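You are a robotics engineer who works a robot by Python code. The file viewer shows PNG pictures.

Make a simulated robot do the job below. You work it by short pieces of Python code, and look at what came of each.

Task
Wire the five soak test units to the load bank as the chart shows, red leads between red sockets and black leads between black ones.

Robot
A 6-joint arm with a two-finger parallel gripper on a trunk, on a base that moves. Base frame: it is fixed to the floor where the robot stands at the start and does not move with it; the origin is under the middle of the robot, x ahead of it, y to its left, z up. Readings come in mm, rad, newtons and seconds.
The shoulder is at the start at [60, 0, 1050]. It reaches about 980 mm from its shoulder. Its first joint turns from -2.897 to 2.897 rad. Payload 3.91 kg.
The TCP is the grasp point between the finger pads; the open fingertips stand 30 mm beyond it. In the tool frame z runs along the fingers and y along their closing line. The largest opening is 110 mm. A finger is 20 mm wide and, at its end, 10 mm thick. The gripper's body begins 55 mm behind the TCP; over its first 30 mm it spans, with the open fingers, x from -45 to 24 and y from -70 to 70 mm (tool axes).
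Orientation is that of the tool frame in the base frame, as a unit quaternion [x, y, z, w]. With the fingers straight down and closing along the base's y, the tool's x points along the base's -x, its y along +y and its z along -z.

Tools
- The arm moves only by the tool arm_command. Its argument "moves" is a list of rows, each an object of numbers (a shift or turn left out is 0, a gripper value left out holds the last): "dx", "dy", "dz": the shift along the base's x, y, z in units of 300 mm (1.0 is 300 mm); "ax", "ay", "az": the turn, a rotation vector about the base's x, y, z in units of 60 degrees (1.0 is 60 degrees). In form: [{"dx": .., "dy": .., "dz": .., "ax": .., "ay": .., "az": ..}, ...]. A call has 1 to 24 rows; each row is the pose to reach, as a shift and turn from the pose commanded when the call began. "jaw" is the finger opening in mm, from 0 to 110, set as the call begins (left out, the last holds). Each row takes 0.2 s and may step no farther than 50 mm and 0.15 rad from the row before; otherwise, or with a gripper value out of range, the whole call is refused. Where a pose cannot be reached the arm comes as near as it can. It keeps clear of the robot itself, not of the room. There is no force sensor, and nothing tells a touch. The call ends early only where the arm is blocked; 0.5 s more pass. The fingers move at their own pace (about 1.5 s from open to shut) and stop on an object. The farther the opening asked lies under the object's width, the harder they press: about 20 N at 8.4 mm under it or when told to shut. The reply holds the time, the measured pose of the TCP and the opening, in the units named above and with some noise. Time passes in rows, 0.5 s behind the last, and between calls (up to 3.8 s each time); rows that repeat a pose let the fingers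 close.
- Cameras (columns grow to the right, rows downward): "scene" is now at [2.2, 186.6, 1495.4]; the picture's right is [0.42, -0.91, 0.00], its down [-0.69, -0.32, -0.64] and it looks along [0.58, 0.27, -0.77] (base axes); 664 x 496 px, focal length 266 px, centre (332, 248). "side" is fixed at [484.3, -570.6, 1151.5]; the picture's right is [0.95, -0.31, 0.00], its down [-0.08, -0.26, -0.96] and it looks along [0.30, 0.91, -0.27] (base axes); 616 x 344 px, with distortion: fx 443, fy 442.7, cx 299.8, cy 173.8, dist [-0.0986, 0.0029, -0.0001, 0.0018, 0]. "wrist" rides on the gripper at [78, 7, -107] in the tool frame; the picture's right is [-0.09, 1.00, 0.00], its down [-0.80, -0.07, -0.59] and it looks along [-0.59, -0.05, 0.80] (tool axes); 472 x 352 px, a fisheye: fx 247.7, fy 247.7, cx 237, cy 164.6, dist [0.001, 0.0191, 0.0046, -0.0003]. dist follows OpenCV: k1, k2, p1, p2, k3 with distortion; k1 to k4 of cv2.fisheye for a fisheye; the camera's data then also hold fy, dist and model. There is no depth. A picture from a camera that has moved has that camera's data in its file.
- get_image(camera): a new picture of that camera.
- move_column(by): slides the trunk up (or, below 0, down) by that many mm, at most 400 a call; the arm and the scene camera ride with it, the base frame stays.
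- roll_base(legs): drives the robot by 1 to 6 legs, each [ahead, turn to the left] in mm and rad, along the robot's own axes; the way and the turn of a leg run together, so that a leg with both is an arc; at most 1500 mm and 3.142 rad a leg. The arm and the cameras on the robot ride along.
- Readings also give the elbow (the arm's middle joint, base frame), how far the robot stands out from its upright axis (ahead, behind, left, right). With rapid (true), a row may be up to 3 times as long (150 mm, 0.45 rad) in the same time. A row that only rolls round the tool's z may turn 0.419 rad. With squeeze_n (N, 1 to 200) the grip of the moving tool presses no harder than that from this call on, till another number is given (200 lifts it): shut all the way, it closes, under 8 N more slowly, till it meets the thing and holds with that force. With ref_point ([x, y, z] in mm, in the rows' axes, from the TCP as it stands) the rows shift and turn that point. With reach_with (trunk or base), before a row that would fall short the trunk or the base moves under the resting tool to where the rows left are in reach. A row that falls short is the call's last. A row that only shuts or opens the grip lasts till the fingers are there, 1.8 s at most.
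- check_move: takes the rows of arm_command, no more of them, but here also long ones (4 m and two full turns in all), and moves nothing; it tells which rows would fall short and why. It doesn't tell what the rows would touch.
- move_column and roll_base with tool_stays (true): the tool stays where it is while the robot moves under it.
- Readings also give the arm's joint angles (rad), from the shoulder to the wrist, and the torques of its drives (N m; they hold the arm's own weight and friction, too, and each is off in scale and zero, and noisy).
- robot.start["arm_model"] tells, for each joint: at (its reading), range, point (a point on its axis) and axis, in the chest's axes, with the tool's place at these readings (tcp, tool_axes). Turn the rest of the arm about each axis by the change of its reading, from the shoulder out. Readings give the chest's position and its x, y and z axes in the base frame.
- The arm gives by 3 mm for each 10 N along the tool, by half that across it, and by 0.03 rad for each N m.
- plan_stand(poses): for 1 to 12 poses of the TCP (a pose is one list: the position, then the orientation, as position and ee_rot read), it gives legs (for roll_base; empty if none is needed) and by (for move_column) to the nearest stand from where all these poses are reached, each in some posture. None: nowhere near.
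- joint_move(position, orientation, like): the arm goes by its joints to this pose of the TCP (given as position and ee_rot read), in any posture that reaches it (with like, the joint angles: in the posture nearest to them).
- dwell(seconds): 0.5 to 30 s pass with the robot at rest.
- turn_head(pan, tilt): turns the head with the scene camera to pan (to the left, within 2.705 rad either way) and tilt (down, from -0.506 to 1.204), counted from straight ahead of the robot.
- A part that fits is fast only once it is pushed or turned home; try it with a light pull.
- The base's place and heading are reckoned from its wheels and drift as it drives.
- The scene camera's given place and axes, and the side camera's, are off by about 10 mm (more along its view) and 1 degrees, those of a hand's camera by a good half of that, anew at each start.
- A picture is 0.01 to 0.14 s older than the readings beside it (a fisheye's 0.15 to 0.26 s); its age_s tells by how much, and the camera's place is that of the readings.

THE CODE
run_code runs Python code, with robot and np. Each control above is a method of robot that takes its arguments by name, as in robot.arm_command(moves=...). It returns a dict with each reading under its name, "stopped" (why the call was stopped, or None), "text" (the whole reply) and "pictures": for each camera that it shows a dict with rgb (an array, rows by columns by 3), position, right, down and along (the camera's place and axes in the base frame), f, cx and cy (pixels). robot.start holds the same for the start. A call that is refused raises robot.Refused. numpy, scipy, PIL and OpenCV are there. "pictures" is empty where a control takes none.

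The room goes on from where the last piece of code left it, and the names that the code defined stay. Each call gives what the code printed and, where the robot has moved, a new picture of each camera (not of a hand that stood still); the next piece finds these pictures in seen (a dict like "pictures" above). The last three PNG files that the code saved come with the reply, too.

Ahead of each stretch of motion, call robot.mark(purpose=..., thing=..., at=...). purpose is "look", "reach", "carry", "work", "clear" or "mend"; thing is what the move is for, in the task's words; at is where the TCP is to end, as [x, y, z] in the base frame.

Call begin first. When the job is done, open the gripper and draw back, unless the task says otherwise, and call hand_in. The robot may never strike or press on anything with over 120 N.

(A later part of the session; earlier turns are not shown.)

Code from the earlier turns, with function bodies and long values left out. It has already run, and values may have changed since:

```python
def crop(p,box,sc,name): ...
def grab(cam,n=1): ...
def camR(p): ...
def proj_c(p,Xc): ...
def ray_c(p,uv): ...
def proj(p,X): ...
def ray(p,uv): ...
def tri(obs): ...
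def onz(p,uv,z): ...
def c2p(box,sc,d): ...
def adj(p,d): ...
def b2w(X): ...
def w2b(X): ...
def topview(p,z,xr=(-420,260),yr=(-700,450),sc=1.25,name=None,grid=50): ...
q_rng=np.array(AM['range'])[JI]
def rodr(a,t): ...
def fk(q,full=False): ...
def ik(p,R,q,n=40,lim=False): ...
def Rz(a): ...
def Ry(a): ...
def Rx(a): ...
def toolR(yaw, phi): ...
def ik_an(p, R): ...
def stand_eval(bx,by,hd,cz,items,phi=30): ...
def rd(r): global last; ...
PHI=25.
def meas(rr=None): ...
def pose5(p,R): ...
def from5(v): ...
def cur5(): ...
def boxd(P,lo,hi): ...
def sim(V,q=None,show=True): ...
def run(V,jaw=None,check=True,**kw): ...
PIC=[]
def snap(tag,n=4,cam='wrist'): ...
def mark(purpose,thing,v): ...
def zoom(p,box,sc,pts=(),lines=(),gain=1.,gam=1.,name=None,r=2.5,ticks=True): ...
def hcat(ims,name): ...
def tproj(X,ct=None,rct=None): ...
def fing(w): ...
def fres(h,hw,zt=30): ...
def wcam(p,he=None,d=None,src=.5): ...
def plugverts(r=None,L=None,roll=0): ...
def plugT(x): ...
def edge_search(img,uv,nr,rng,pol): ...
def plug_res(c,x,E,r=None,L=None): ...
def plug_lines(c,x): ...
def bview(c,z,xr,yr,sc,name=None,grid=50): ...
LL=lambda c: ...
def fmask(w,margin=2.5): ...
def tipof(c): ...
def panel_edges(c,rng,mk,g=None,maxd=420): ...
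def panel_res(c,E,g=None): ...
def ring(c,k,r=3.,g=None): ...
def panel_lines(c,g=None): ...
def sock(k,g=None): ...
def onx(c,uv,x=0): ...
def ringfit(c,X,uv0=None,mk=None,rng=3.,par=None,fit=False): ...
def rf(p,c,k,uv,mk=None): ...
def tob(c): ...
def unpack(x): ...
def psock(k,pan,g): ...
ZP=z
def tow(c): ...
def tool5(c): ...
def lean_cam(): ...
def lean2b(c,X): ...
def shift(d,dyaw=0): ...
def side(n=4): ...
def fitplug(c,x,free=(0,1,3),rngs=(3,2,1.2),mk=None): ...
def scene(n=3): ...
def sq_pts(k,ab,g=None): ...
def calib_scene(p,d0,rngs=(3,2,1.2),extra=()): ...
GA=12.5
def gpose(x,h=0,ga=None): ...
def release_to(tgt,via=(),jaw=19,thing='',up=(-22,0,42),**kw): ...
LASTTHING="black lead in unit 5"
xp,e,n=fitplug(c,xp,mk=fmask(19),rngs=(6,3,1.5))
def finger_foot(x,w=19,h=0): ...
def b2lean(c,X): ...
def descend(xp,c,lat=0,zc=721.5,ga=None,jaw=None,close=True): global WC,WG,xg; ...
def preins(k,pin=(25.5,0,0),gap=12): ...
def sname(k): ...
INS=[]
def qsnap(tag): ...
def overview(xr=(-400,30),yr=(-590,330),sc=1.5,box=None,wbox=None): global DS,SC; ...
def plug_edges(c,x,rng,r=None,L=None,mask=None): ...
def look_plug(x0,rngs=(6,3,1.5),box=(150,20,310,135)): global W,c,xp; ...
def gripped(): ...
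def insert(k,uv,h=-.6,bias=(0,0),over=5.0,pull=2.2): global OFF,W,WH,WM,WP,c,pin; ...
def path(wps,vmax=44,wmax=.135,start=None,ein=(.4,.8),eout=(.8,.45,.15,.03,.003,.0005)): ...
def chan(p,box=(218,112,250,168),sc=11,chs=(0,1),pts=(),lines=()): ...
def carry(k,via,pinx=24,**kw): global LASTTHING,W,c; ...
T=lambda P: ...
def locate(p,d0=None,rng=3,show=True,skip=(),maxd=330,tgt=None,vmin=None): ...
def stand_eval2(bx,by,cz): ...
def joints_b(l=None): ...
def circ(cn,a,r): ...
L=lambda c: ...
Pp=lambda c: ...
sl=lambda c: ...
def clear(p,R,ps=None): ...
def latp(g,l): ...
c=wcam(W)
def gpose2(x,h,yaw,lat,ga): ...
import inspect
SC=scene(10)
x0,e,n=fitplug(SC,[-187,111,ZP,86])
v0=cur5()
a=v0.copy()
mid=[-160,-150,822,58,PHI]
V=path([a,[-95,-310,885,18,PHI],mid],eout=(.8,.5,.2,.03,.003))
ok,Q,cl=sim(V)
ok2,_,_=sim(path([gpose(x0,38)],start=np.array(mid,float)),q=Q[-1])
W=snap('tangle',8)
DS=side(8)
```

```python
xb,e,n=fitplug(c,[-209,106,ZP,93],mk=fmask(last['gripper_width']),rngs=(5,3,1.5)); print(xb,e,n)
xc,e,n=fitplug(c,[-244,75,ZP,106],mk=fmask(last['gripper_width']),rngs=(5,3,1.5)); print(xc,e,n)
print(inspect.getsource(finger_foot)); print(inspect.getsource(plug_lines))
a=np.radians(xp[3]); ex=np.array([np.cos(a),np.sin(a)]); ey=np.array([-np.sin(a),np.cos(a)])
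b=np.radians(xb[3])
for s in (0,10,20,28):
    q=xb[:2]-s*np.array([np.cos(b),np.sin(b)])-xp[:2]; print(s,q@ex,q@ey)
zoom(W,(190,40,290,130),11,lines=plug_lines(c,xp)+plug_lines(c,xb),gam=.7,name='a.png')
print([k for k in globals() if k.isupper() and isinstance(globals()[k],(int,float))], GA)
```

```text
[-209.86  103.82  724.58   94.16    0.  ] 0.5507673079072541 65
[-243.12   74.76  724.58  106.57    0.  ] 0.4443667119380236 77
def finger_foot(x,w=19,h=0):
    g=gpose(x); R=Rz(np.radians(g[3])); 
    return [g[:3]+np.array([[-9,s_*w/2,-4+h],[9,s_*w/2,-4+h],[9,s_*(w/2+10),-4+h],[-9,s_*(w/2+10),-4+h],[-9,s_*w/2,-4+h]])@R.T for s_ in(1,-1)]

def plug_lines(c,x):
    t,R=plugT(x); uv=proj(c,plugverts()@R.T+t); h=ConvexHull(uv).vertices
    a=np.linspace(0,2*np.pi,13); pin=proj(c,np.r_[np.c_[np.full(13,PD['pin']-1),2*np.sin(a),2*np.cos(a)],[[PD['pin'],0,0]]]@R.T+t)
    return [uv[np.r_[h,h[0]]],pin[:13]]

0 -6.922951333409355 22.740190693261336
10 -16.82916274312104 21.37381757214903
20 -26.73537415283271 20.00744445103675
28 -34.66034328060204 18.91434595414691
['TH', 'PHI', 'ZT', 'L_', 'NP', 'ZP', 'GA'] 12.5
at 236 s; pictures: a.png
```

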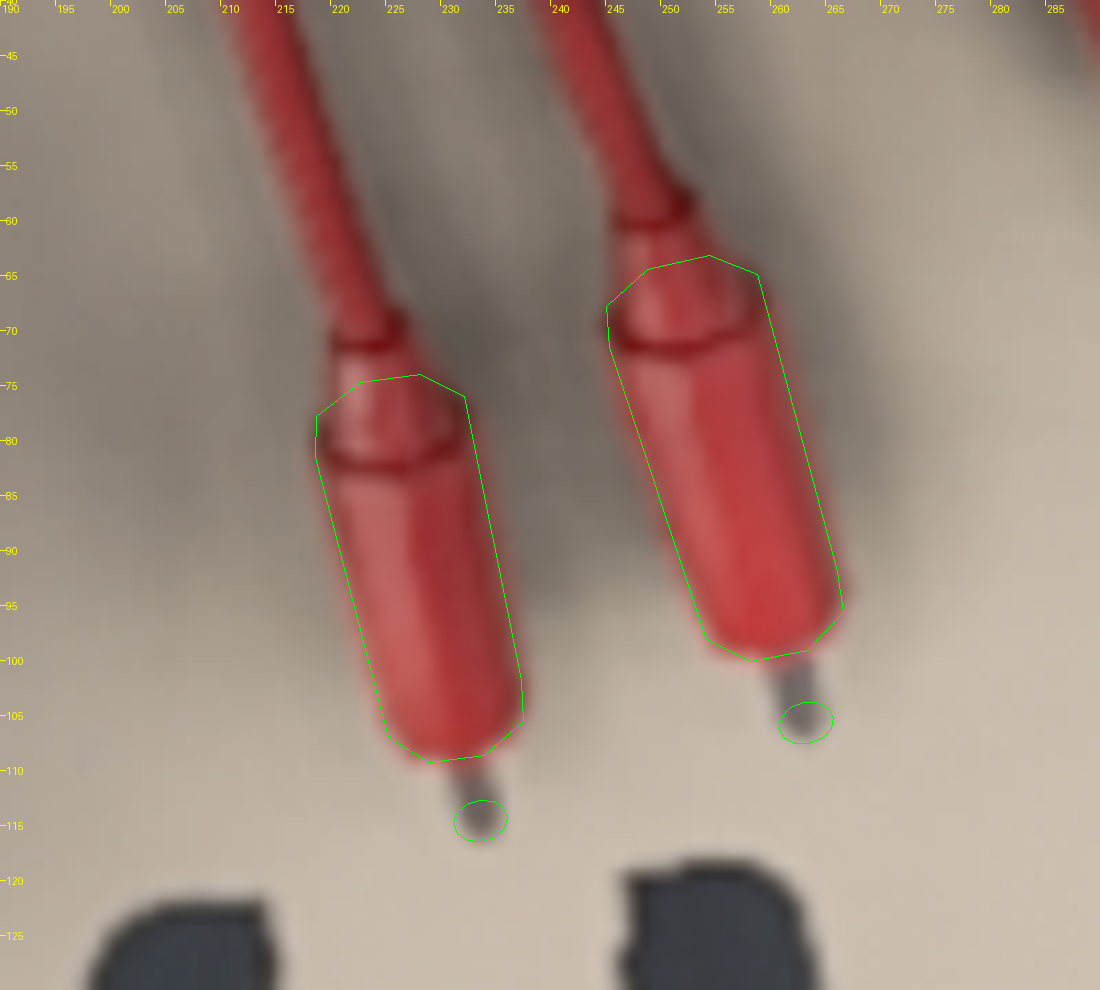

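```python
for p in PIC[-45:]:
    if p['tag'] in('pre','down','closed'):
        cc=wcam(p); print(p['tag'],p['last']['time_s'],'tip',tool5(cc).round(1),'cmd',np.round(p['last'].get('cmd5'),1),'tq',p['last']['joint torques'])
```

```text
pre 112.0 tip [-204.6 -537.3  763.9  -90.2   25. ] cmd [-210.9 -533.2  764.6  -90.    25. ] tq [0.51, -20.83, -0.88, -7.42, -0.39, -0.22, -0.07]
down 113.7 tip [-202.9 -537.7  724.4  -91.    25.1] cmd [-210.  -532.6  721.   -90.7   25. ] tq [0.19, -18.46, -0.89, -5.48, 0.08, -0.34, 0.02]
closed 114.5 tip [-203.4 -536.9  723.7  -91.    25.2] cmd [-210.  -532.6  721.   -90.7   25. ] tq [0.03, -17.91, -0.54, -6.32, 0.02, -0.52, -0.04]
pre 131.2 tip [-241.8 -199.3  762.5  139.2   25. ] cmd [-249.9 -195.5  762.6  139.5   25. ] tq [0.71, -20.19, -0.97, -6.98, 0.18, 0.17, -0.05]
pre 134.3 tip [-177.7 -168.4  756.1   66.    24.9] cmd [-186.3 -163.5  756.6   66.3   25. ] tq [0.87, -17.94, -0.68, -7.41, 0.32, -0.13, -0.02]
down 135.8 tip [-173.6 -166.1  723.2   65.3   25.1] cmd [-182.1 -161.8  721.    65.5   25. ] tq [1.03, -15.42, -0.8, -4.8, -0.2, -0.41, -0.07]
closed 136.6 tip [-173.2 -166.4  723.6   65.4   25.2] cmd [-182.1 -161.8  721.    65.5   25. ] tq [1.41, -15.14, -0.81, -4.96, -0.08, -0.79, -0.07]
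pre 151.0 tip [-241.3 -201.7  762.8  137.6   25. ] cmd [-250.4 -197.5  762.6  137.9   25. ] tq [0.44, -20.13, -0.61, -6.92, 0.23, 0.2, -0.07]
down 152.7 tip [-241.8 -200.9  723.2  134.8   25.1] cmd [-249.6 -196.7  721.   135.1   25. ] tq [0.76, -17.68, -0.72, -5.56, -0.1, -0.37, -0.04]
closed 153.5 tip [-241.7 -201.2  723.2  134.7   25.2] cmd [-249.6 -196.7  721.   135.1   25. ] tq [0.46, -17.3, -0.32, -5.24, 0.09, -0.37, -0.11]
closed 203.9 tip [118.3 143.1 724.3  28.9  25.2] cmd [119.7 144.5 722.8  29.   25. ] tq [-0.27, -21.74, -1.16, -6.69, 0.03, -0.38, -0.03]
pre 216.6 tip [132.5 121.4 755.   12.1  25. ] cmd [131.4 121.3 756.6  12.   25. ] tq [0.51, -25.59, -0.35, -8.57, 0.01, -0.72, 0.01]
closed 219.1 tip [128.  119.1 724.2  12.2  25.4] cmd [129.  120.2 722.3  12.   25. ] tq [-0.39, -20.44, -0.8, -6.06, 0.12, -0.24, -0.08]
pre 236.1 tip [-188.8   97.   760.9   83.1   25.1] cmd [-188.    98.2  762.6   83.2   25. ] tq [1.1, -14.77, -0.6, -6.97, 0.36, 0.08, -0.09]
at 236 s; pictures: none, as the robot has not moved
```

```python
off=tool5(c)-cur5()
g1=latp(gpose(xp,0,1.0),-1.4); g1[:2]-=off[:2]; g1[2]=738
m=g1.copy(); m[2]=749
run(path([m,g1],vmax=20),jaw=15)
W=snap('entry'); c=wcam(W); mk=fmask(last['gripper_width'],1.5)
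xp,e,n=fitplug(c,xp[:4],mk=mk,rngs=(3,1.5)); xb2,e2,n2=fitplug(c,xb[:4],mk=mk,rngs=(2,1.2))
print(tool5(c),xp,e,n,b2lean(c,xp[:3]),'nb',xb2,e2,n2,b2lean(c,xb2[:3]),b2lean(c,xb[:3]))
zoom(W,(190,60,290,150),11,lines=plug_lines(c,xp)+plug_lines(c,xb),gam=.7,name='a.png')
```

```text
rows 7 ok True q_end [ 0.17  0.38  2.08  0.61  0.83 -2.12] margin [2.66 1.68 0.48 2.26 1.14 0.88] maxstep 0.03 minJ5 0.83 clear hand/arm/table [134.82 141.92  85.05]
t 237.6 cmd [-184.6   109.31  738.     86.3    25.  ] meas-cmd [-0.73  0.14 -1.17  0.07  0.11] jaw 14.7 tq [0.96, -16.23, -0.73, -6.19, 0.29, 0.02, -0.08]
cam in tool (meas) [  77.91    7.35 -106.07] (cmd) [  78.57    7.84 -104.84] rot [-0.    0.05  0.05] [ 0.1  -0.05  0.02]
[-185.42  109.81  736.76   86.36   25.1 ] [-187.4   110.08  724.58   86.28    0.  ] 0.42722674295682506 65 [  0.12   1.99 -12.18] nb [-210.56  104.37  724.58   94.36    0.  ] 0.4518061814417822 72 [ -7.04  24.75 -12.18] [ -7.54  24.01 -12.17]
at 238 s; pictures: scene, wrist, side, a.png
```

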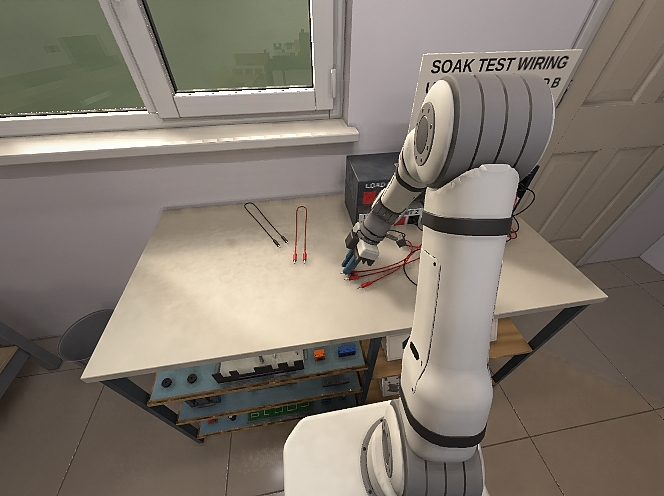

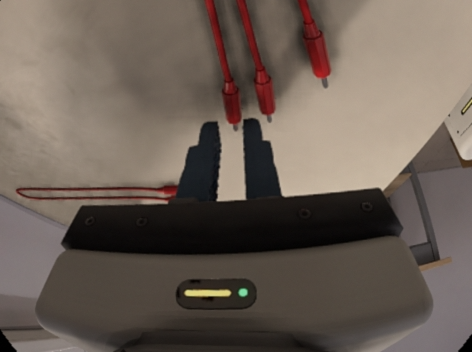

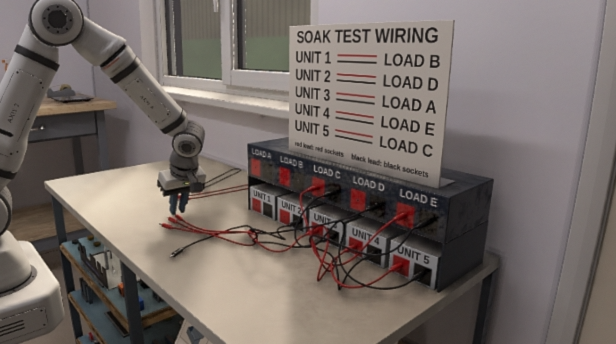

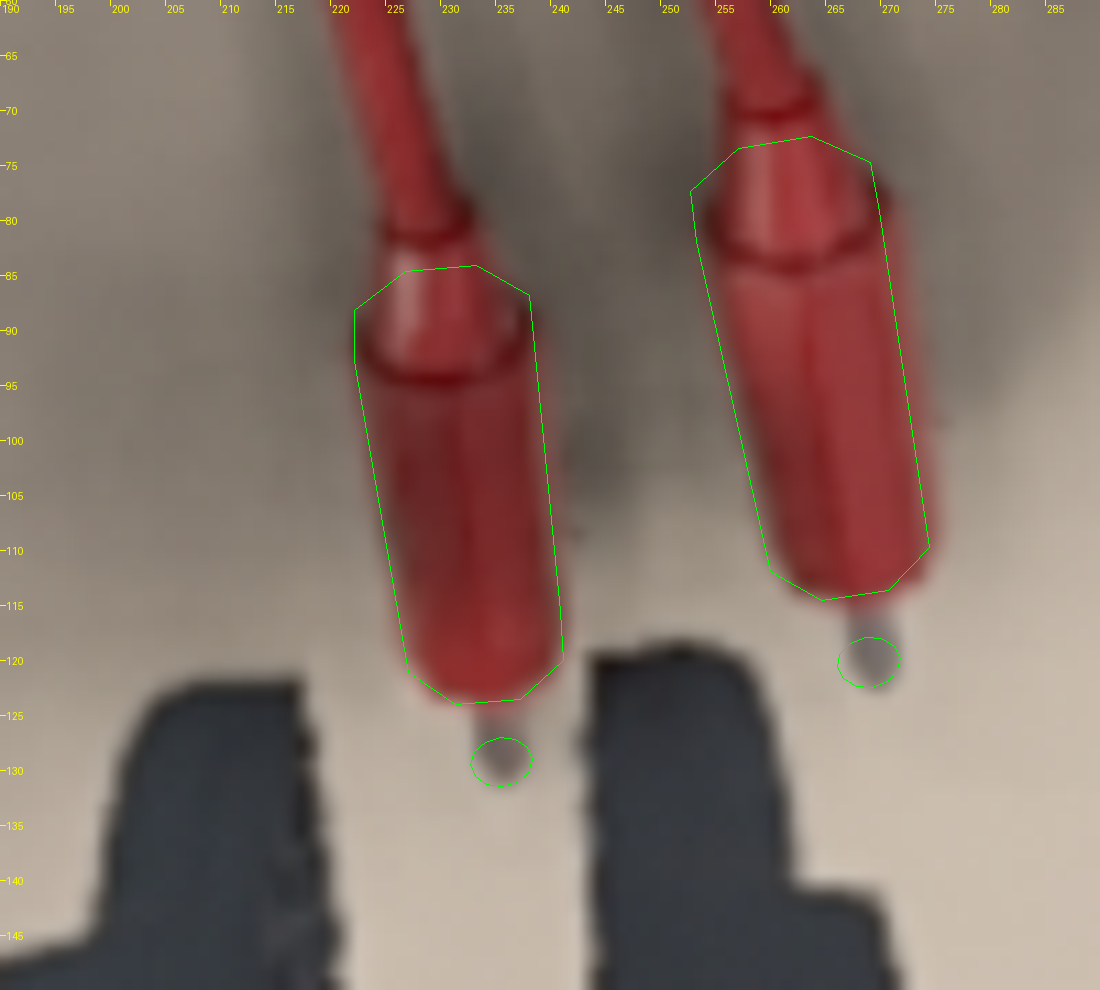

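```python
off=tool5(c)-cur5()
def gp(ga,lat,z):
    g=latp(gpose(xp,0,ga),lat); g[:2]-=off[:2]; g[2]=z; return g
run(path([gp(2,-1.4,730),gp(7,-1.5,725.5),gp(13.5,-1.7,724.0)],vmax=10))
WG=snap('down'); cg=wcam(WG)
xg,e,n=fitplug(cg,xp[:4],mk=fmask(last['gripper_width'],1.5),rngs=(4,2,1.2)); l=b2lean(cg,xg[:3])
print('tip',tool5(cg),'plug',xg,'rms %.2f'%e,n,'in hand',l)
ims=[zoom(WG,(200,100,280,170),7,lines=plug_lines(cg,xg),gam=.6)]
if abs(l[1])<3.6 and 9<l[0]<18 and tool5(cg)[2]<725:
    run([cur5()],jaw=0,check=False); WC=snap('closed'); ims.append(zoom(WC,(200,100,280,170),7,lines=plug_lines(cg,xg),gam=.6))
hcat(ims,'a.png')
```

```text
rows 8 ok True q_end [ 0.2   0.41  2.09  0.62  0.81 -2.17] margin [2.66 1.65 0.48 2.24 1.18 0.83] maxstep 0.02 minJ5 0.81 clear hand/arm/table [135.14 142.25  71.05]
t 239.3 cmd [-185.77   96.    724.     86.28   25.  ] meas-cmd [-1.57  0.24  0.97  0.03  0.28] jaw 14.6 tq [2.6, -13.93, -0.66, -5.1, -0.5, -0.47, -0.19]
cam in tool (meas) [  78.86    6.84 -104.7 ] (cmd) [  78.98    8.28 -105.14] rot [0.03 0.03 0.03] [ 0.31 -0.04 -0.01]
tip [-187.2    96.47  724.12   86.3    25.3 ] plug [-187.54  108.59  724.58   85.63    0.  ] rms 0.54 47 in hand [12.07  1.13  0.4 ]
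t 240.1 cmd [-185.77   96.    724.     86.28   25.  ] meas-cmd [-0.67  0.97  1.03 -0.09  0.08] jaw 10.0 tq [1.76, -13.89, -0.67, -5.39, -0.36, -0.38, -0.03]
cam in tool (meas) [  80.13    6.6  -105.19] (cmd) [  79.05    7.63 -105.61] rot [ 0.24 -0.15  0.  ] [ 0.33 -0.05  0.01]
at 240 s; pictures: scene, wrist, side, a.png
```

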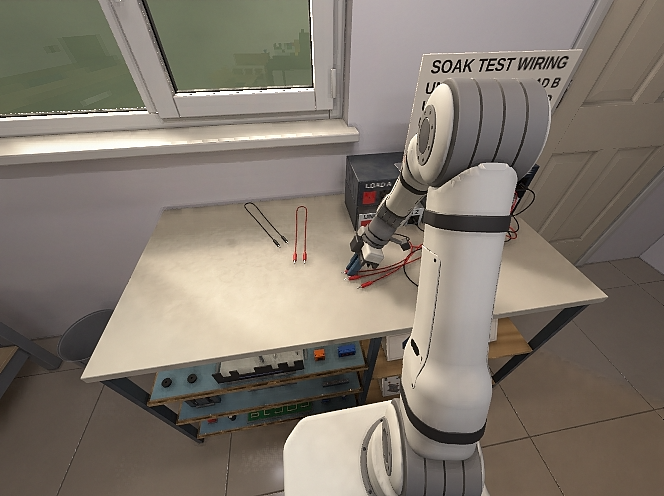

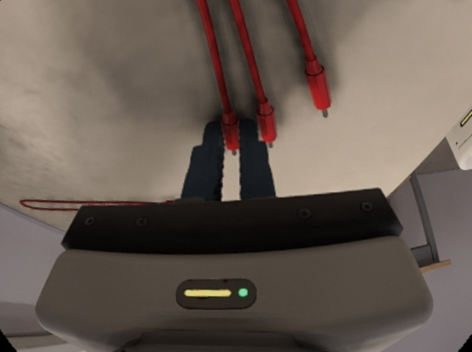

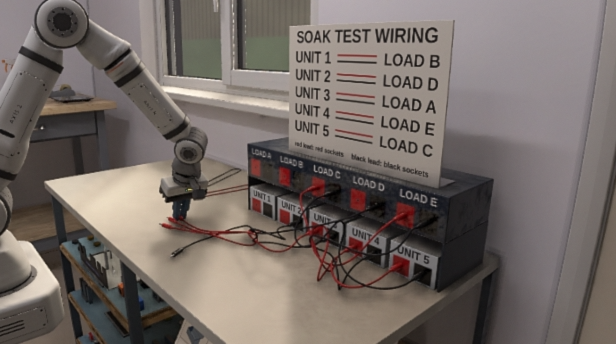

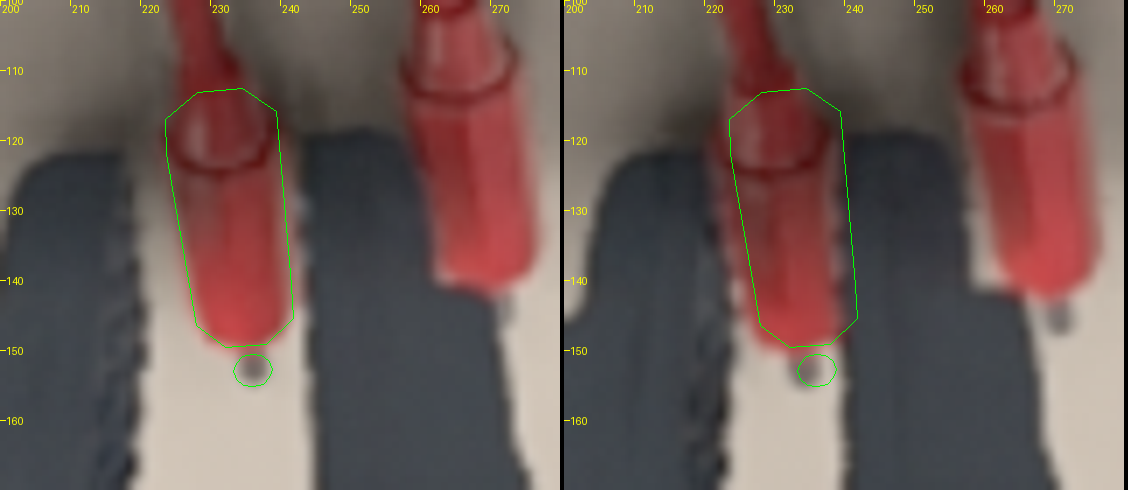

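```python
OFF=np.array([-.7,0,0.]); DPRI=np.array([0,.6,1.2,0,0,0])
if gripped(): carry('U2r',[[-178,94,752,84,PHI],[-125,5,785,48,PHI],[-70,-95,775,10,PHI],[-48,-117,752,1,PHI]],pinx=24)
```

```text
rows 18 ok True q_end [ 0.4   0.54  1.77  0.38  0.45 -0.7 ] margin [2.45 1.52 0.48 2.24 1.14 0.83] maxstep 0.16 minJ5 0.45 clear hand/arm/table [26.24 53.81 87.04]
t 243.8 cmd [ -35.3  -118.94  744.8    -0.     25.  ] meas-cmd [ 1.18 -0.   -0.72 -0.11 -0.13] jaw 9.9 tq [0.48, -20.16, -0.57, -6.98, 0.18, -0.56, -0.12]
cam in tool (meas) [  80.84    6.18 -106.22] (cmd) [  79.74    6.16 -105.28] rot [ 0.04  0.07 -0.05] [-0.11  0.09 -0.25]
d [-0.95  0.76  0.91  0.06 -0.27  0.11] tip [ -35.92 -118.62  744.48   -0.04   25.16] {'U1r': [0.1, -0.0], 'U1k': [-0.1, -0.0]} edges 232 0.19
at 244 s; pictures: scene, wrist, side, a.png
```

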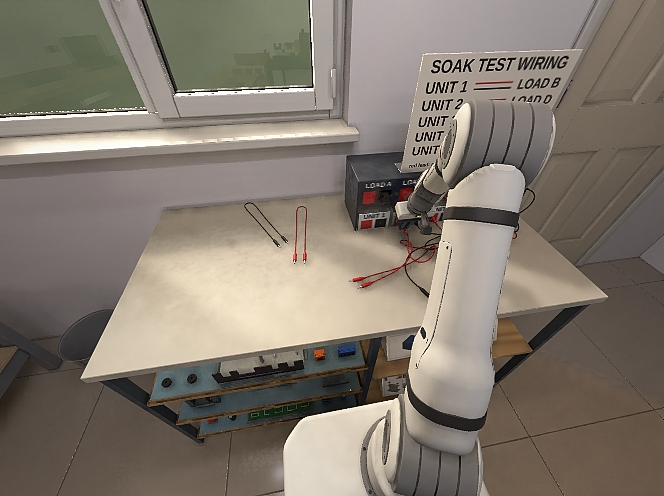

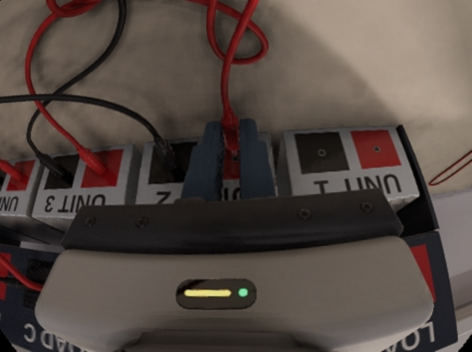

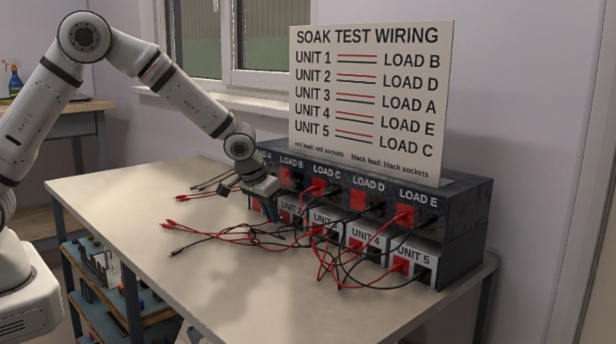

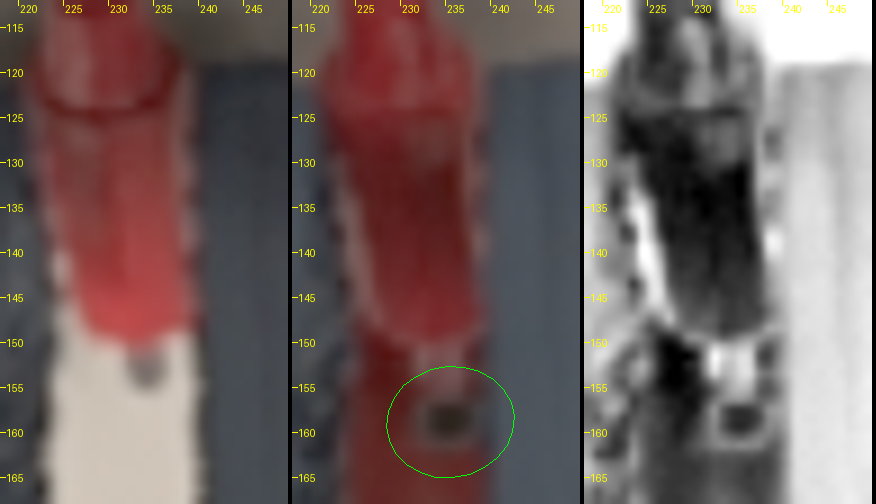

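```python
for r_ in INS[-5:]: print(r_)
print(insert('U2r',(234.3,152.8),-.3,over=5.5,pull=2.4))
```

```text
('Cr', (235.0, 153.2), -0.3, array([25.91,  0.06, -0.3 ]), array([3.32, 0.14, 0.99]), array([9.42, 0.08, 0.79]), array([9.39, 0.07, 0.83]))
('Ek', (235.4, 153.9), -0.2, array([26.78,  0.28, -0.2 ]), array([3.57, 0.29, 0.59]), array([11.04,  0.38,  0.57]), array([11.01,  0.37,  0.63]))
('Ck', (235.1, 152.7), -0.3, array([25.21,  0.19, -0.3 ]), array([2.99, 0.13, 0.97]), array([9.95, 0.27, 0.86]), array([9.92, 0.3 , 0.92]))
('U2k', (234.3, 150.5), -0.4, array([22.25, -0.14, -0.4 ]), array([3.41, 0.25, 0.79]), array([9.9 , 0.28, 0.68]), array([9.91, 0.26, 0.7 ]))
('Dk', (234.5, 151.8), -0.4, array([24.06, -0.15, -0.4 ]), array([2.95, 0.04, 1.08]), array([9.33, 0.07, 1.  ]), array([9.27, 0.11, 1.05]))
d [-0.93  0.82  0.91  0.05 -0.27  0.09] tip [ -35.91 -118.58  744.47   -0.06   25.15] {'U1r': [0.1, -0.0], 'U1k': [-0.2, -0.0], 'U2r': [0.1, -0.1]} edges 232 0.18
pin [25.27 -0.4  -0.3 ] to go [10.64  0.06 -0.93] OFF [-0.61  0.37 -0.33]
rows 6 ok True q_end [ 0.39  0.57  1.72  0.36  0.46 -0.67] margin [2.46 1.49 0.79 2.48 1.54 2.3 ] maxstep 0.02 minJ5 0.45 clear hand/arm/table [11.07 38.67 90.82]
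t 245.1 cmd [ -20.16 -118.89  743.76    0.06   25.  ] meas-cmd [-2.1  -0.21 -0.98 -0.28 -0.13] jaw 10.0 tq [0.77, -19.93, -0.56, -8.97, 0.17, -0.91, -0.02]
half: pin-hole [ 3.51 -0.45  0.43] dtq5 -0.35
rows 6 ok True q_end [ 0.38  0.59  1.68  0.34  0.48 -0.65] margin [2.48 1.47 0.84 2.5  1.53 2.33] maxstep 0.02 minJ5 0.47 clear hand/arm/table [ 0.   26.77 90.62]
t 246.4 cmd [  -8.26 -118.89  743.56    0.06   25.  ] meas-cmd [-7.19 -0.77  0.65 -0.13 -0.9 ] jaw 10.0 tq [-2.55, -20.61, -0.7, -12.54, 0.88, -2.97, -0.02]
home: pin-hole [10.11 -0.49  0.31] dtq5 -2.41
rows 5 ok True q_end [ 0.38  0.58  1.71  0.35  0.47 -0.66] margin [2.48 1.47 0.86 2.51 1.51 2.34] maxstep 0.02 minJ5 0.47 clear hand/arm/table [ 1.68 29.28 90.92]
t 247.5 cmd [ -16.94 -118.89  744.61    0.06   25.  ] meas-cmd [ 1.58  0.34 -0.88 -0.26  0.11] jaw 10.0 tq [1.62, -20.52, -0.64, -6.3, -0.07, 0.04, -0.1]
pull: pin-hole [10.01 -0.48  0.38] dtq5 0.60
True
at 248 s; pictures: scene, wrist, side, a.png
```

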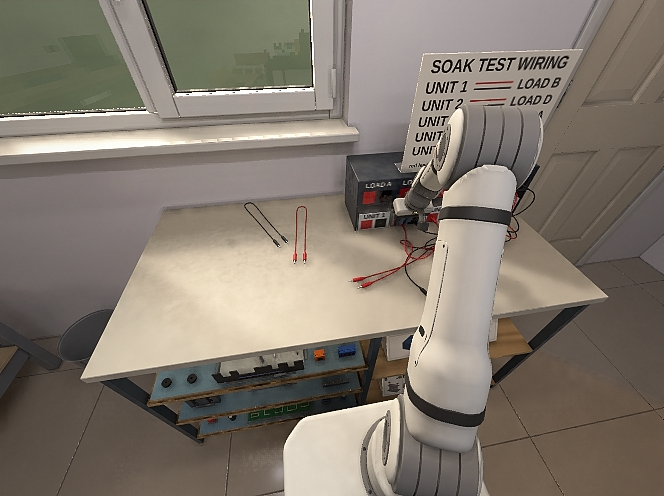

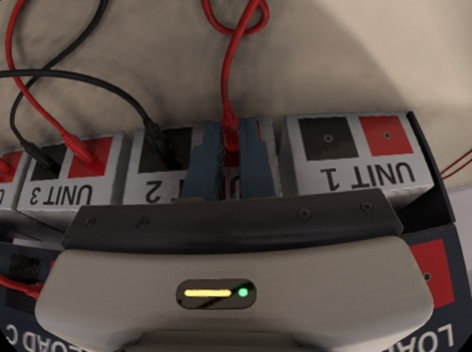

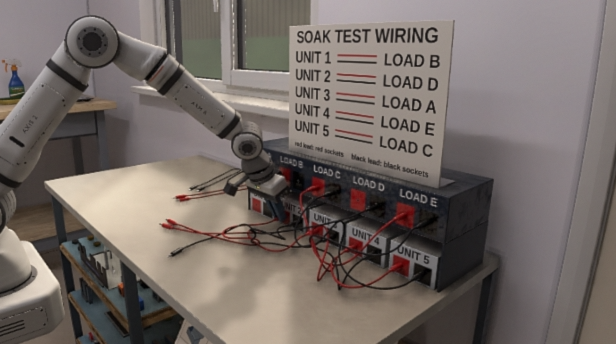

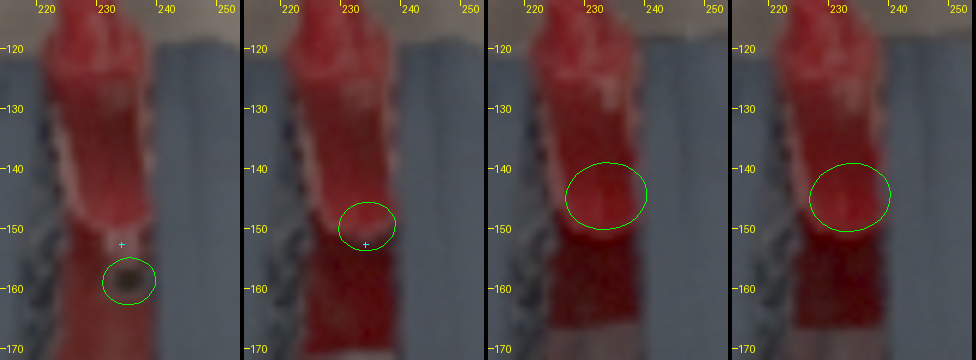

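```python
overview(xr=(-330,170),yr=(-200,420),sc=2.0)
P1={}
for nm,x in dict(R1a=(-115,254,173),R1b=(-117,223,173),K1a=(-32,304,-153),K1b=(-24,274,-154)).items():
    P1[nm],e,n=fitplug(SC,[x[0],x[1],ZP,x[2]]); print(nm,P1[nm],e,n)
a=shift([-22,0,42])
for nm,via in dict(R1b=[-110,60,810,80,PHI],R1a=[-110,60,810,80,PHI],K1b=[-110,100,810,-70,PHI],K1a=[-110,100,810,-70,PHI]).items():
    print(nm); sim(path([a,via,gpose(P1[nm],38),gpose(P1[nm],0)]))
print(q_rng)
```

```text
R1a [-113.84  253.54  724.58  168.76    0.  ] 0.6612031325624378 15
R1b [-116.25  223.39  724.58  173.52    0.  ] 0.327194561375845 15
K1a [ -35.23  302.28  724.58 -153.34    0.  ] 0.33081835160991024 14
K1b [ -23.66  273.92  724.58 -152.56    0.  ] 0.41980331729595377 14
R1b
rows 30 ok True q_end [-0.19  0.78  1.39  0.13  1.4  -2.88] margin [2.45 1.28 0.68 2.3  0.52 0.12] maxstep 0.20 minJ5 0.47 clear hand/arm/table [ 0.   43.02 71.64]
R1a
rows 30 ok True q_end [-0.23  0.79  1.36  0.18  1.39 -2.78] margin [2.45 1.27 0.69 2.3  0.53 0.22] maxstep 0.19 minJ5 0.47 clear hand/arm/table [ 0.79 42.83 71.64]
K1b
rows 28 ok False q_end [-0.32  1.12  0.71 -0.06  1.74  2.99] margin [2.46 0.94 0.57 2.29 0.2  0.01] maxstep 0.37 minJ5 0.44 clear hand/arm/table [15.15 42.45 71.64]
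K1a
rows 28 ok False q_end [-0.36  1.11  0.72 -0.04  1.74  3.05] margin [ 2.46  0.95  0.57  2.29  0.2  -0.04] maxstep 0.37 minJ5 0.44 clear hand/arm/table [15.18 42.78 71.64]
[[-2.86  2.86]
 [-1.47  2.06]
 [ 0.03  2.57]
 [-2.86  2.86]
 [-2.01  2.01]
 [-3.    3.  ]]
at 248 s; pictures: b.png
```

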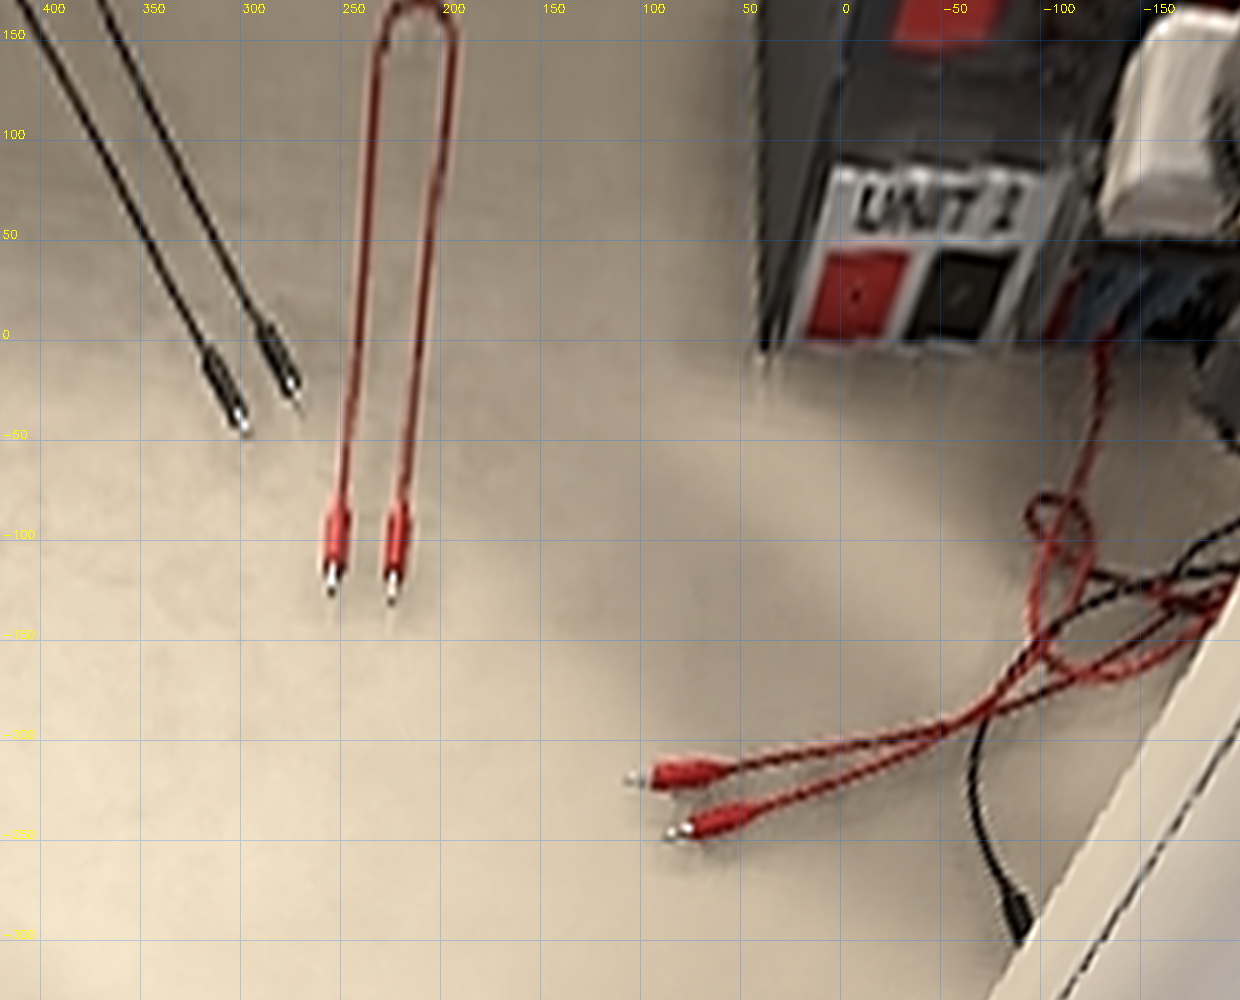

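```python
x0=P1['R1b'].copy(); x0[3]=173.3
release_to(gpose(x0,38),via=[[-115,20,812,70,PHI],[-110,170,795,145,PHI]],thing='red lead for unit 1')
look_plug(x0)
```

```text
t 248.2 cmd [ -16.94 -118.89  744.61    0.06   25.  ] meas-cmd [-0.81 -0.28 -1.15  0.33  0.25] jaw 19.0 tq [0.42, -20.38, -0.66, -7.83, 0.05, -0.48, -0.03]
rows 29 ok True q_end [-0.19  0.73  1.36  0.13  1.47 -2.87] margin [2.44 1.33 0.68 2.3  0.54 0.13] maxstep 0.21 minJ5 0.47 clear hand/arm/table [  0.    42.61 107.57]
t 254.7 cmd [-103.83  221.94  762.58  173.3    25.  ] meas-cmd [ 0.04  0.6  -1.47 -0.37  0.02] jaw 19.0 tq [0.01, -23.74, -0.8, -7.09, 0.16, 0.16, -0.03]
cam in tool (meas) [  77.35    8.12 -104.42] (cmd) [  77.94    8.52 -103.02] rot [ 0.01 -0.14 -0.07] [ 0.04  0.24 -0.16]
plug [-119.04  220.35  724.58  174.09    0.  ] rms 0.25 61 tip [-104.85  221.9   760.43  172.97   25.02] pitch-free [-118.77  220.33  724.58  173.94   -1.84]
at 255 s; pictures: scene, wrist, side, a.png
```

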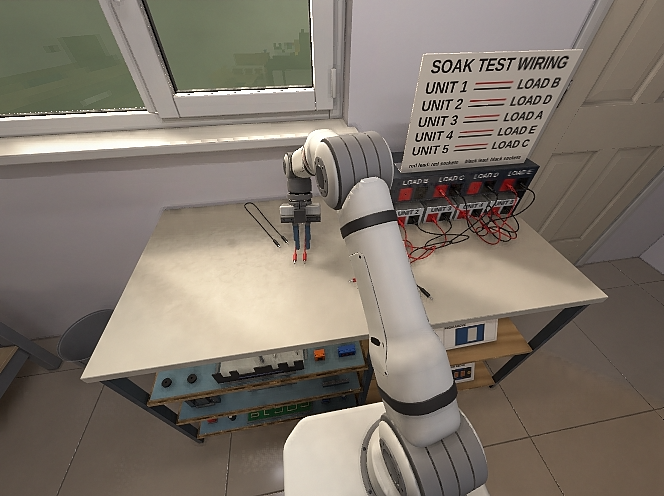

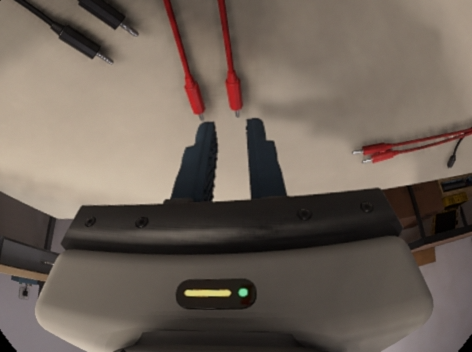

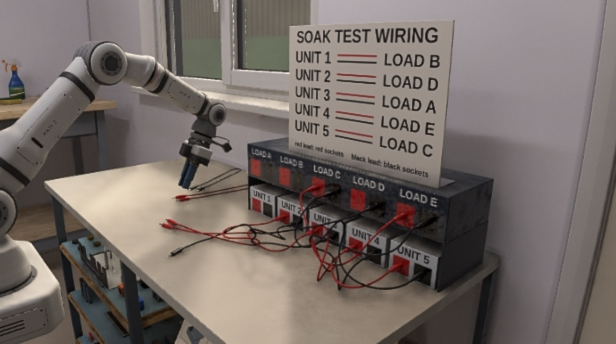

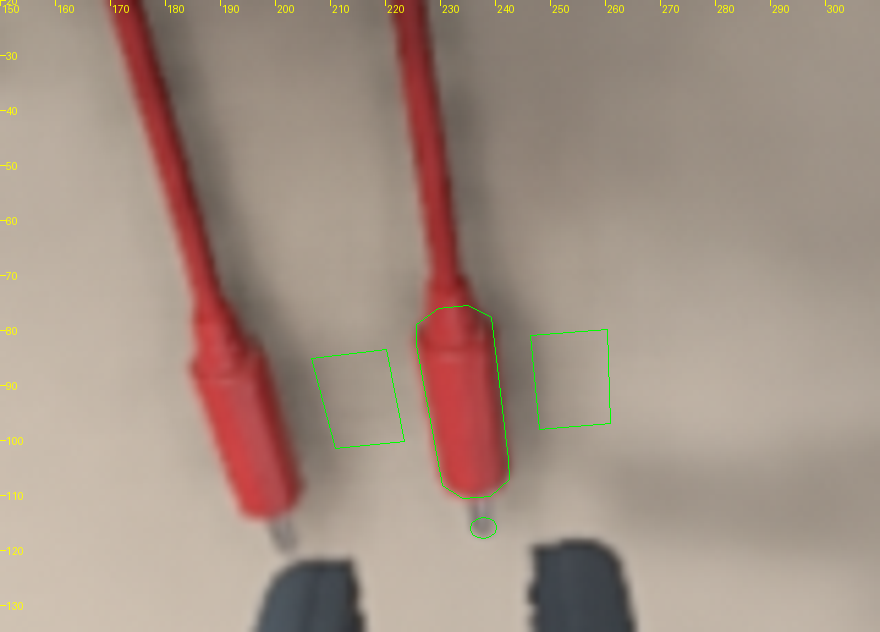

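```python
OFF=np.array([-.7,.8,-.3]); DPRI=np.array([-.5,1.4,1.0,0,0,0])
via=[[-112,219,752,171,PHI],[-150,165,800,125,PHI],[-140,60,802,62,PHI],[-85,8,775,14,PHI],[-50,0,752,1,PHI]]
ok,Q,cl=sim(path([gpose(xp,0)]+via+[preins('U1r',(24.5,0,0))])); assert ok and cl[0]>15
cg=descend(xp,c,lat=.5,zc=724.2,ga=13.3)
if gripped(): carry('U1r',via,pinx=24.5)
```

```text
rows 30 ok True q_end [ 0.18  0.47  1.9   0.21  0.35 -0.35] margin [2.59 1.31 0.53 2.26 0.54 0.12] maxstep 0.22 minJ5 0.35 clear hand/arm/table [26.74 54.31 84.07]
rows 8 ok True q_end [-0.19  0.78  1.39  0.13  1.39 -2.89] margin [2.67 1.28 1.17 2.73 0.54 0.11] maxstep 0.02 minJ5 1.39 clear hand/arm/table [122.93 123.55  71.25]
t 256.4 cmd [-104.84  218.52  724.2   174.09   25.  ] meas-cmd [-1.2   0.7   0.63 -0.3   0.07] jaw 18.9 tq [0.92, -21.47, -0.41, -6.87, -0.05, -0.05, -0.04]
cam in tool (meas) [  78.17    8.69 -104.78] (cmd) [  76.87    8.7  -104.71] rot [-0.03  0.06 -0.02] [ 0.04  0.29 -0.21]
tip [-106.61  218.5   724.08  173.76   25.05] plug [-119.26  220.23  724.58  174.46    0.  ] rms 0.63 62 in hand [12.76 -0.35  0.5 ] dyaw 0.7
t 257.2 cmd [-104.84  218.52  724.2   174.09   25.  ] meas-cmd [-0.98  0.69  0.62 -0.19  0.06] jaw 9.7 tq [0.86, -22.18, -0.95, -5.93, -0.01, -0.04, -0.1]
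cam in tool (meas) [  78.17    7.69 -105.99] (cmd) [  77.08    7.48 -106.02] rot [-0.02 -0.11 -0.01] [ 0.05  0.04 -0.12]
rows 29 ok True q_end [ 0.18  0.47  1.9   0.21  0.35 -0.35] margin [2.59 1.28 0.53 2.26 0.59 0.11] maxstep 0.22 minJ5 0.35 clear hand/arm/table [26.74 54.31 87.96]
t 263.6 cmd [-35.8  -0.8 745.1  -0.   25. ] meas-cmd [-0.61  0.17 -0.29  0.11 -0.04] jaw 9.6 tq [0.66, -19.06, -0.48, -7.44, 0.05, -0.66, -0.07]
cam in tool (meas) [  78.48    4.95 -105.81] (cmd) [  79.08    4.91 -105.85] rot [-0.03 -0.04  0.02] [-0.07 -0.12  0.08]
d [ 0.    1.43  0.57  0.13 -0.19 -0.07] tip [-36.19  -0.13 745.08   0.06  25.14] {} edges 137 0.16
at 264 s; pictures: scene, wrist, side, a.png
```

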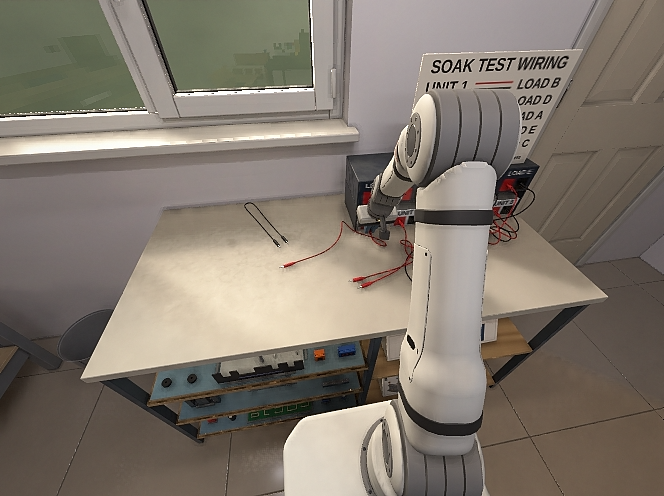

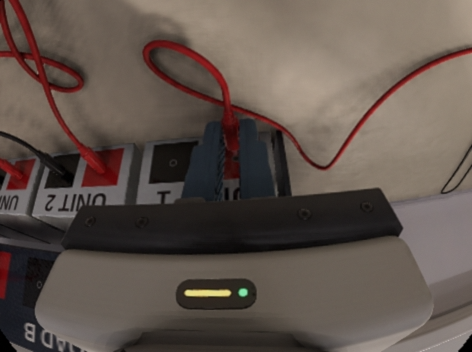

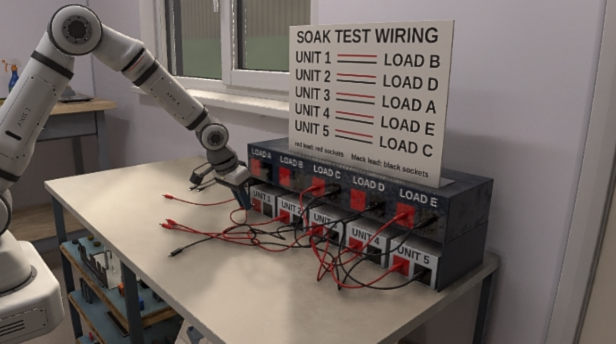

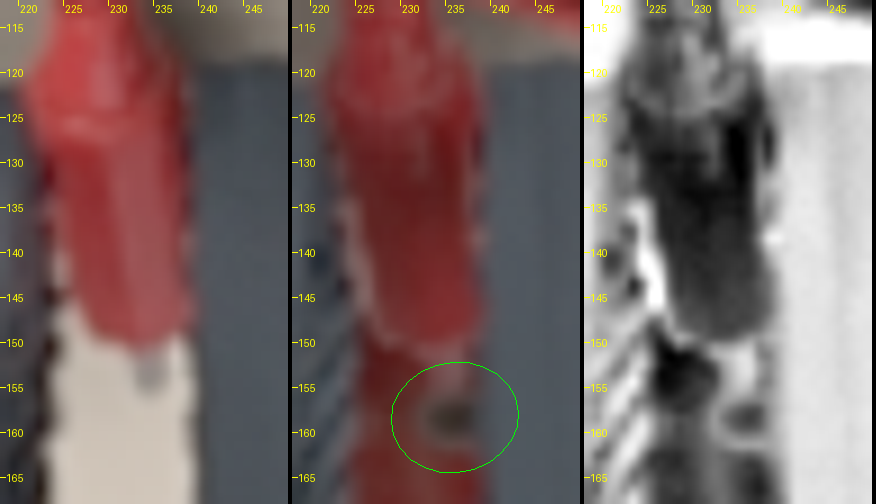

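```python
print(insert('U1r',(234.8,153.3),-.3,over=5.5,pull=2.4))
```

```text
d [-0.45  1.62  0.58  0.09 -0.24  0.  ] tip [-36.62   0.06 745.09   0.13  25.19] {'U1r': [0.1, -0.1]} edges 136 0.17
pin [26.03 -0.1  -0.3 ] to go [10.59 -0.02 -1.58] OFF [-0.82  0.86 -0.01]
rows 6 ok True q_end [ 0.17  0.5   1.85  0.19  0.37 -0.33] margin [2.68 1.56 0.68 2.65 1.64 2.65] maxstep 0.02 minJ5 0.36 clear hand/arm/table [11.59 39.22 90.47]
t 265.0 cmd [-20.71  -0.82 743.42  -0.13  25.  ] meas-cmd [-2.25  0.28 -0.34  0.24 -0.14] jaw 9.6 tq [0.73, -19.24, -0.64, -8.04, 0.14, -1.2, -0.1]
half: pin-hole [ 3.46 -0.46 -0.84] dtq5 -0.54
rows 6 ok True q_end [ 0.17  0.52  1.8   0.18  0.39 -0.31] margin [2.69 1.54 0.72 2.67 1.62 2.66] maxstep 0.01 minJ5 0.38 clear hand/arm/table [ 0.   27.32 90.27]
t 266.3 cmd [ -8.81  -0.82 743.22  -0.13  25.  ] meas-cmd [-5.17 -0.2  -0.35  0.06 -0.67] jaw 9.6 tq [-0.87, -20.05, -1.02, -12.15, 0.41, -3.46, -0.11]
home: pin-hole [11.08 -0.57 -0.58] dtq5 -2.80
rows 5 ok True q_end [ 0.17  0.52  1.82  0.18  0.38 -0.32] margin [2.69 1.53 0.74 2.68 1.61 2.69] maxstep 0.01 minJ5 0.38 clear hand/arm/table [ 1.92 29.55 90.16]
t 267.4 cmd [-16.52  -0.82 743.1   -0.13  25.  ] meas-cmd [ 2.54 -0.2  -0.43  0.08  0.27] jaw 9.6 tq [0.93, -18.41, -0.89, -5.7, 0.0, -0.17, -0.16]
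pull: pin-hole [11.11 -0.59 -0.25] dtq5 0.49
True
at 267 s; pictures: scene, wrist, side, a.png
```

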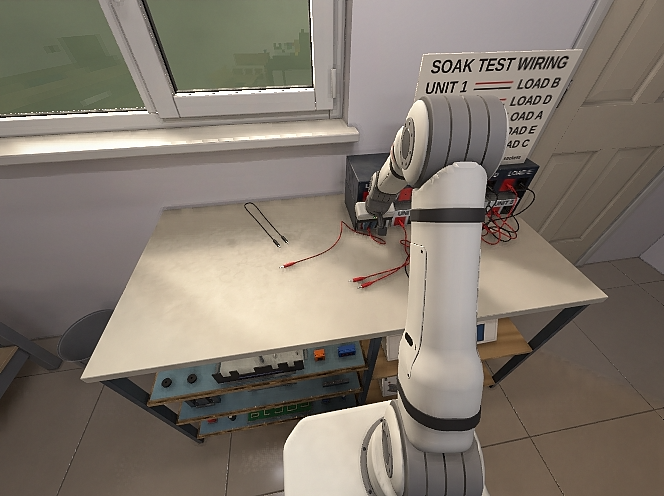

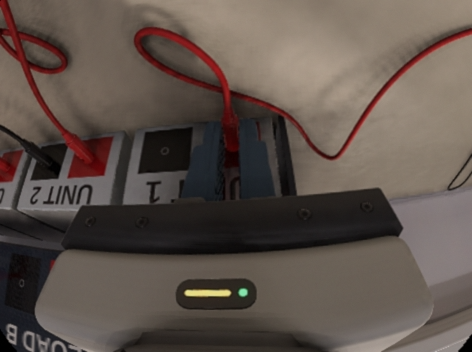

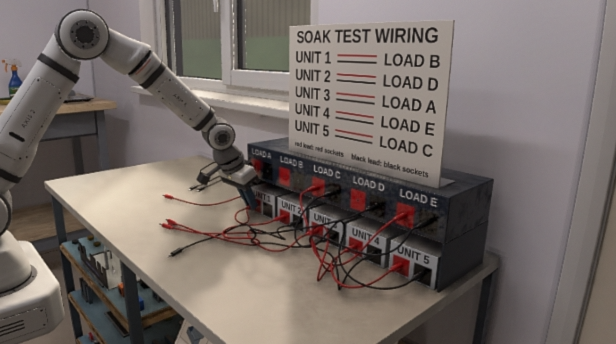

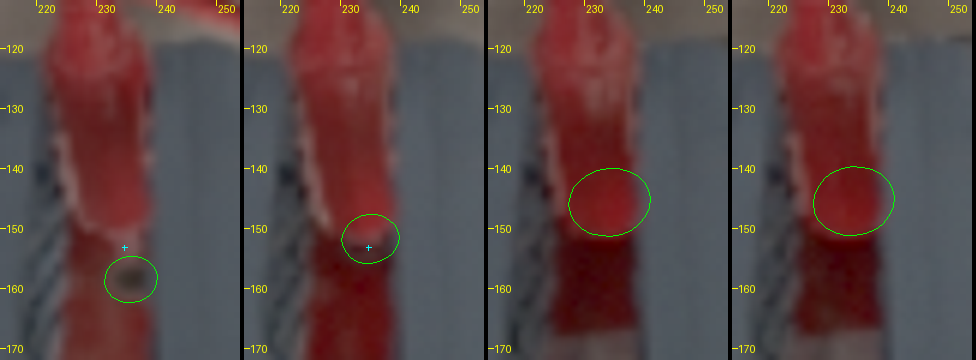

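```python
overview(xr=(-330,170),yr=(-200,420),sc=2.0)
x0,e,n=fitplug(SC,P1['K1b'][:4]); print(x0,e,n)
a=shift([-22,0,42])
via=[[-95,70,812,-50,PHI],[-60,220,800,-118,PHI]]
V=path([a]+via+[gpose2(x0,38,-148,0,13)]); ok,Q,cl=sim(V)
sim(V[8:],q=Q[8])
sim(path([gpose2(x0,0,-148,0,13)],start=V[-1]),q=Q[-1])
```

```text
[ -21.6   274.82  724.58 -152.39    0.  ] 0.5690513391803318 14
rows 26 ok True q_end [-0.33  1.11  0.63 -0.1   1.83  2.92] margin [2.52 0.95 0.58 2.3  0.18 0.08] maxstep 0.32 minJ5 0.37 clear hand/arm/table [ 14.85  42.47 105.81]
rows 18 ok True q_end [-0.33  1.11  0.63 -0.1   1.83  2.92] margin [2.52 0.95 0.6  2.3  0.18 0.08] maxstep 0.16 minJ5 0.69 clear hand/arm/table [ 81.5   43.76 109.64]
rows 6 ok True q_end [-0.33  1.13  0.69 -0.09  1.75  2.93] margin [2.53 0.93 0.6  2.77 0.18 0.08] maxstep 0.05 minJ5 1.75 clear hand/arm/table [91.57 43.76 71.64]
at 267 s; pictures: b.png
```

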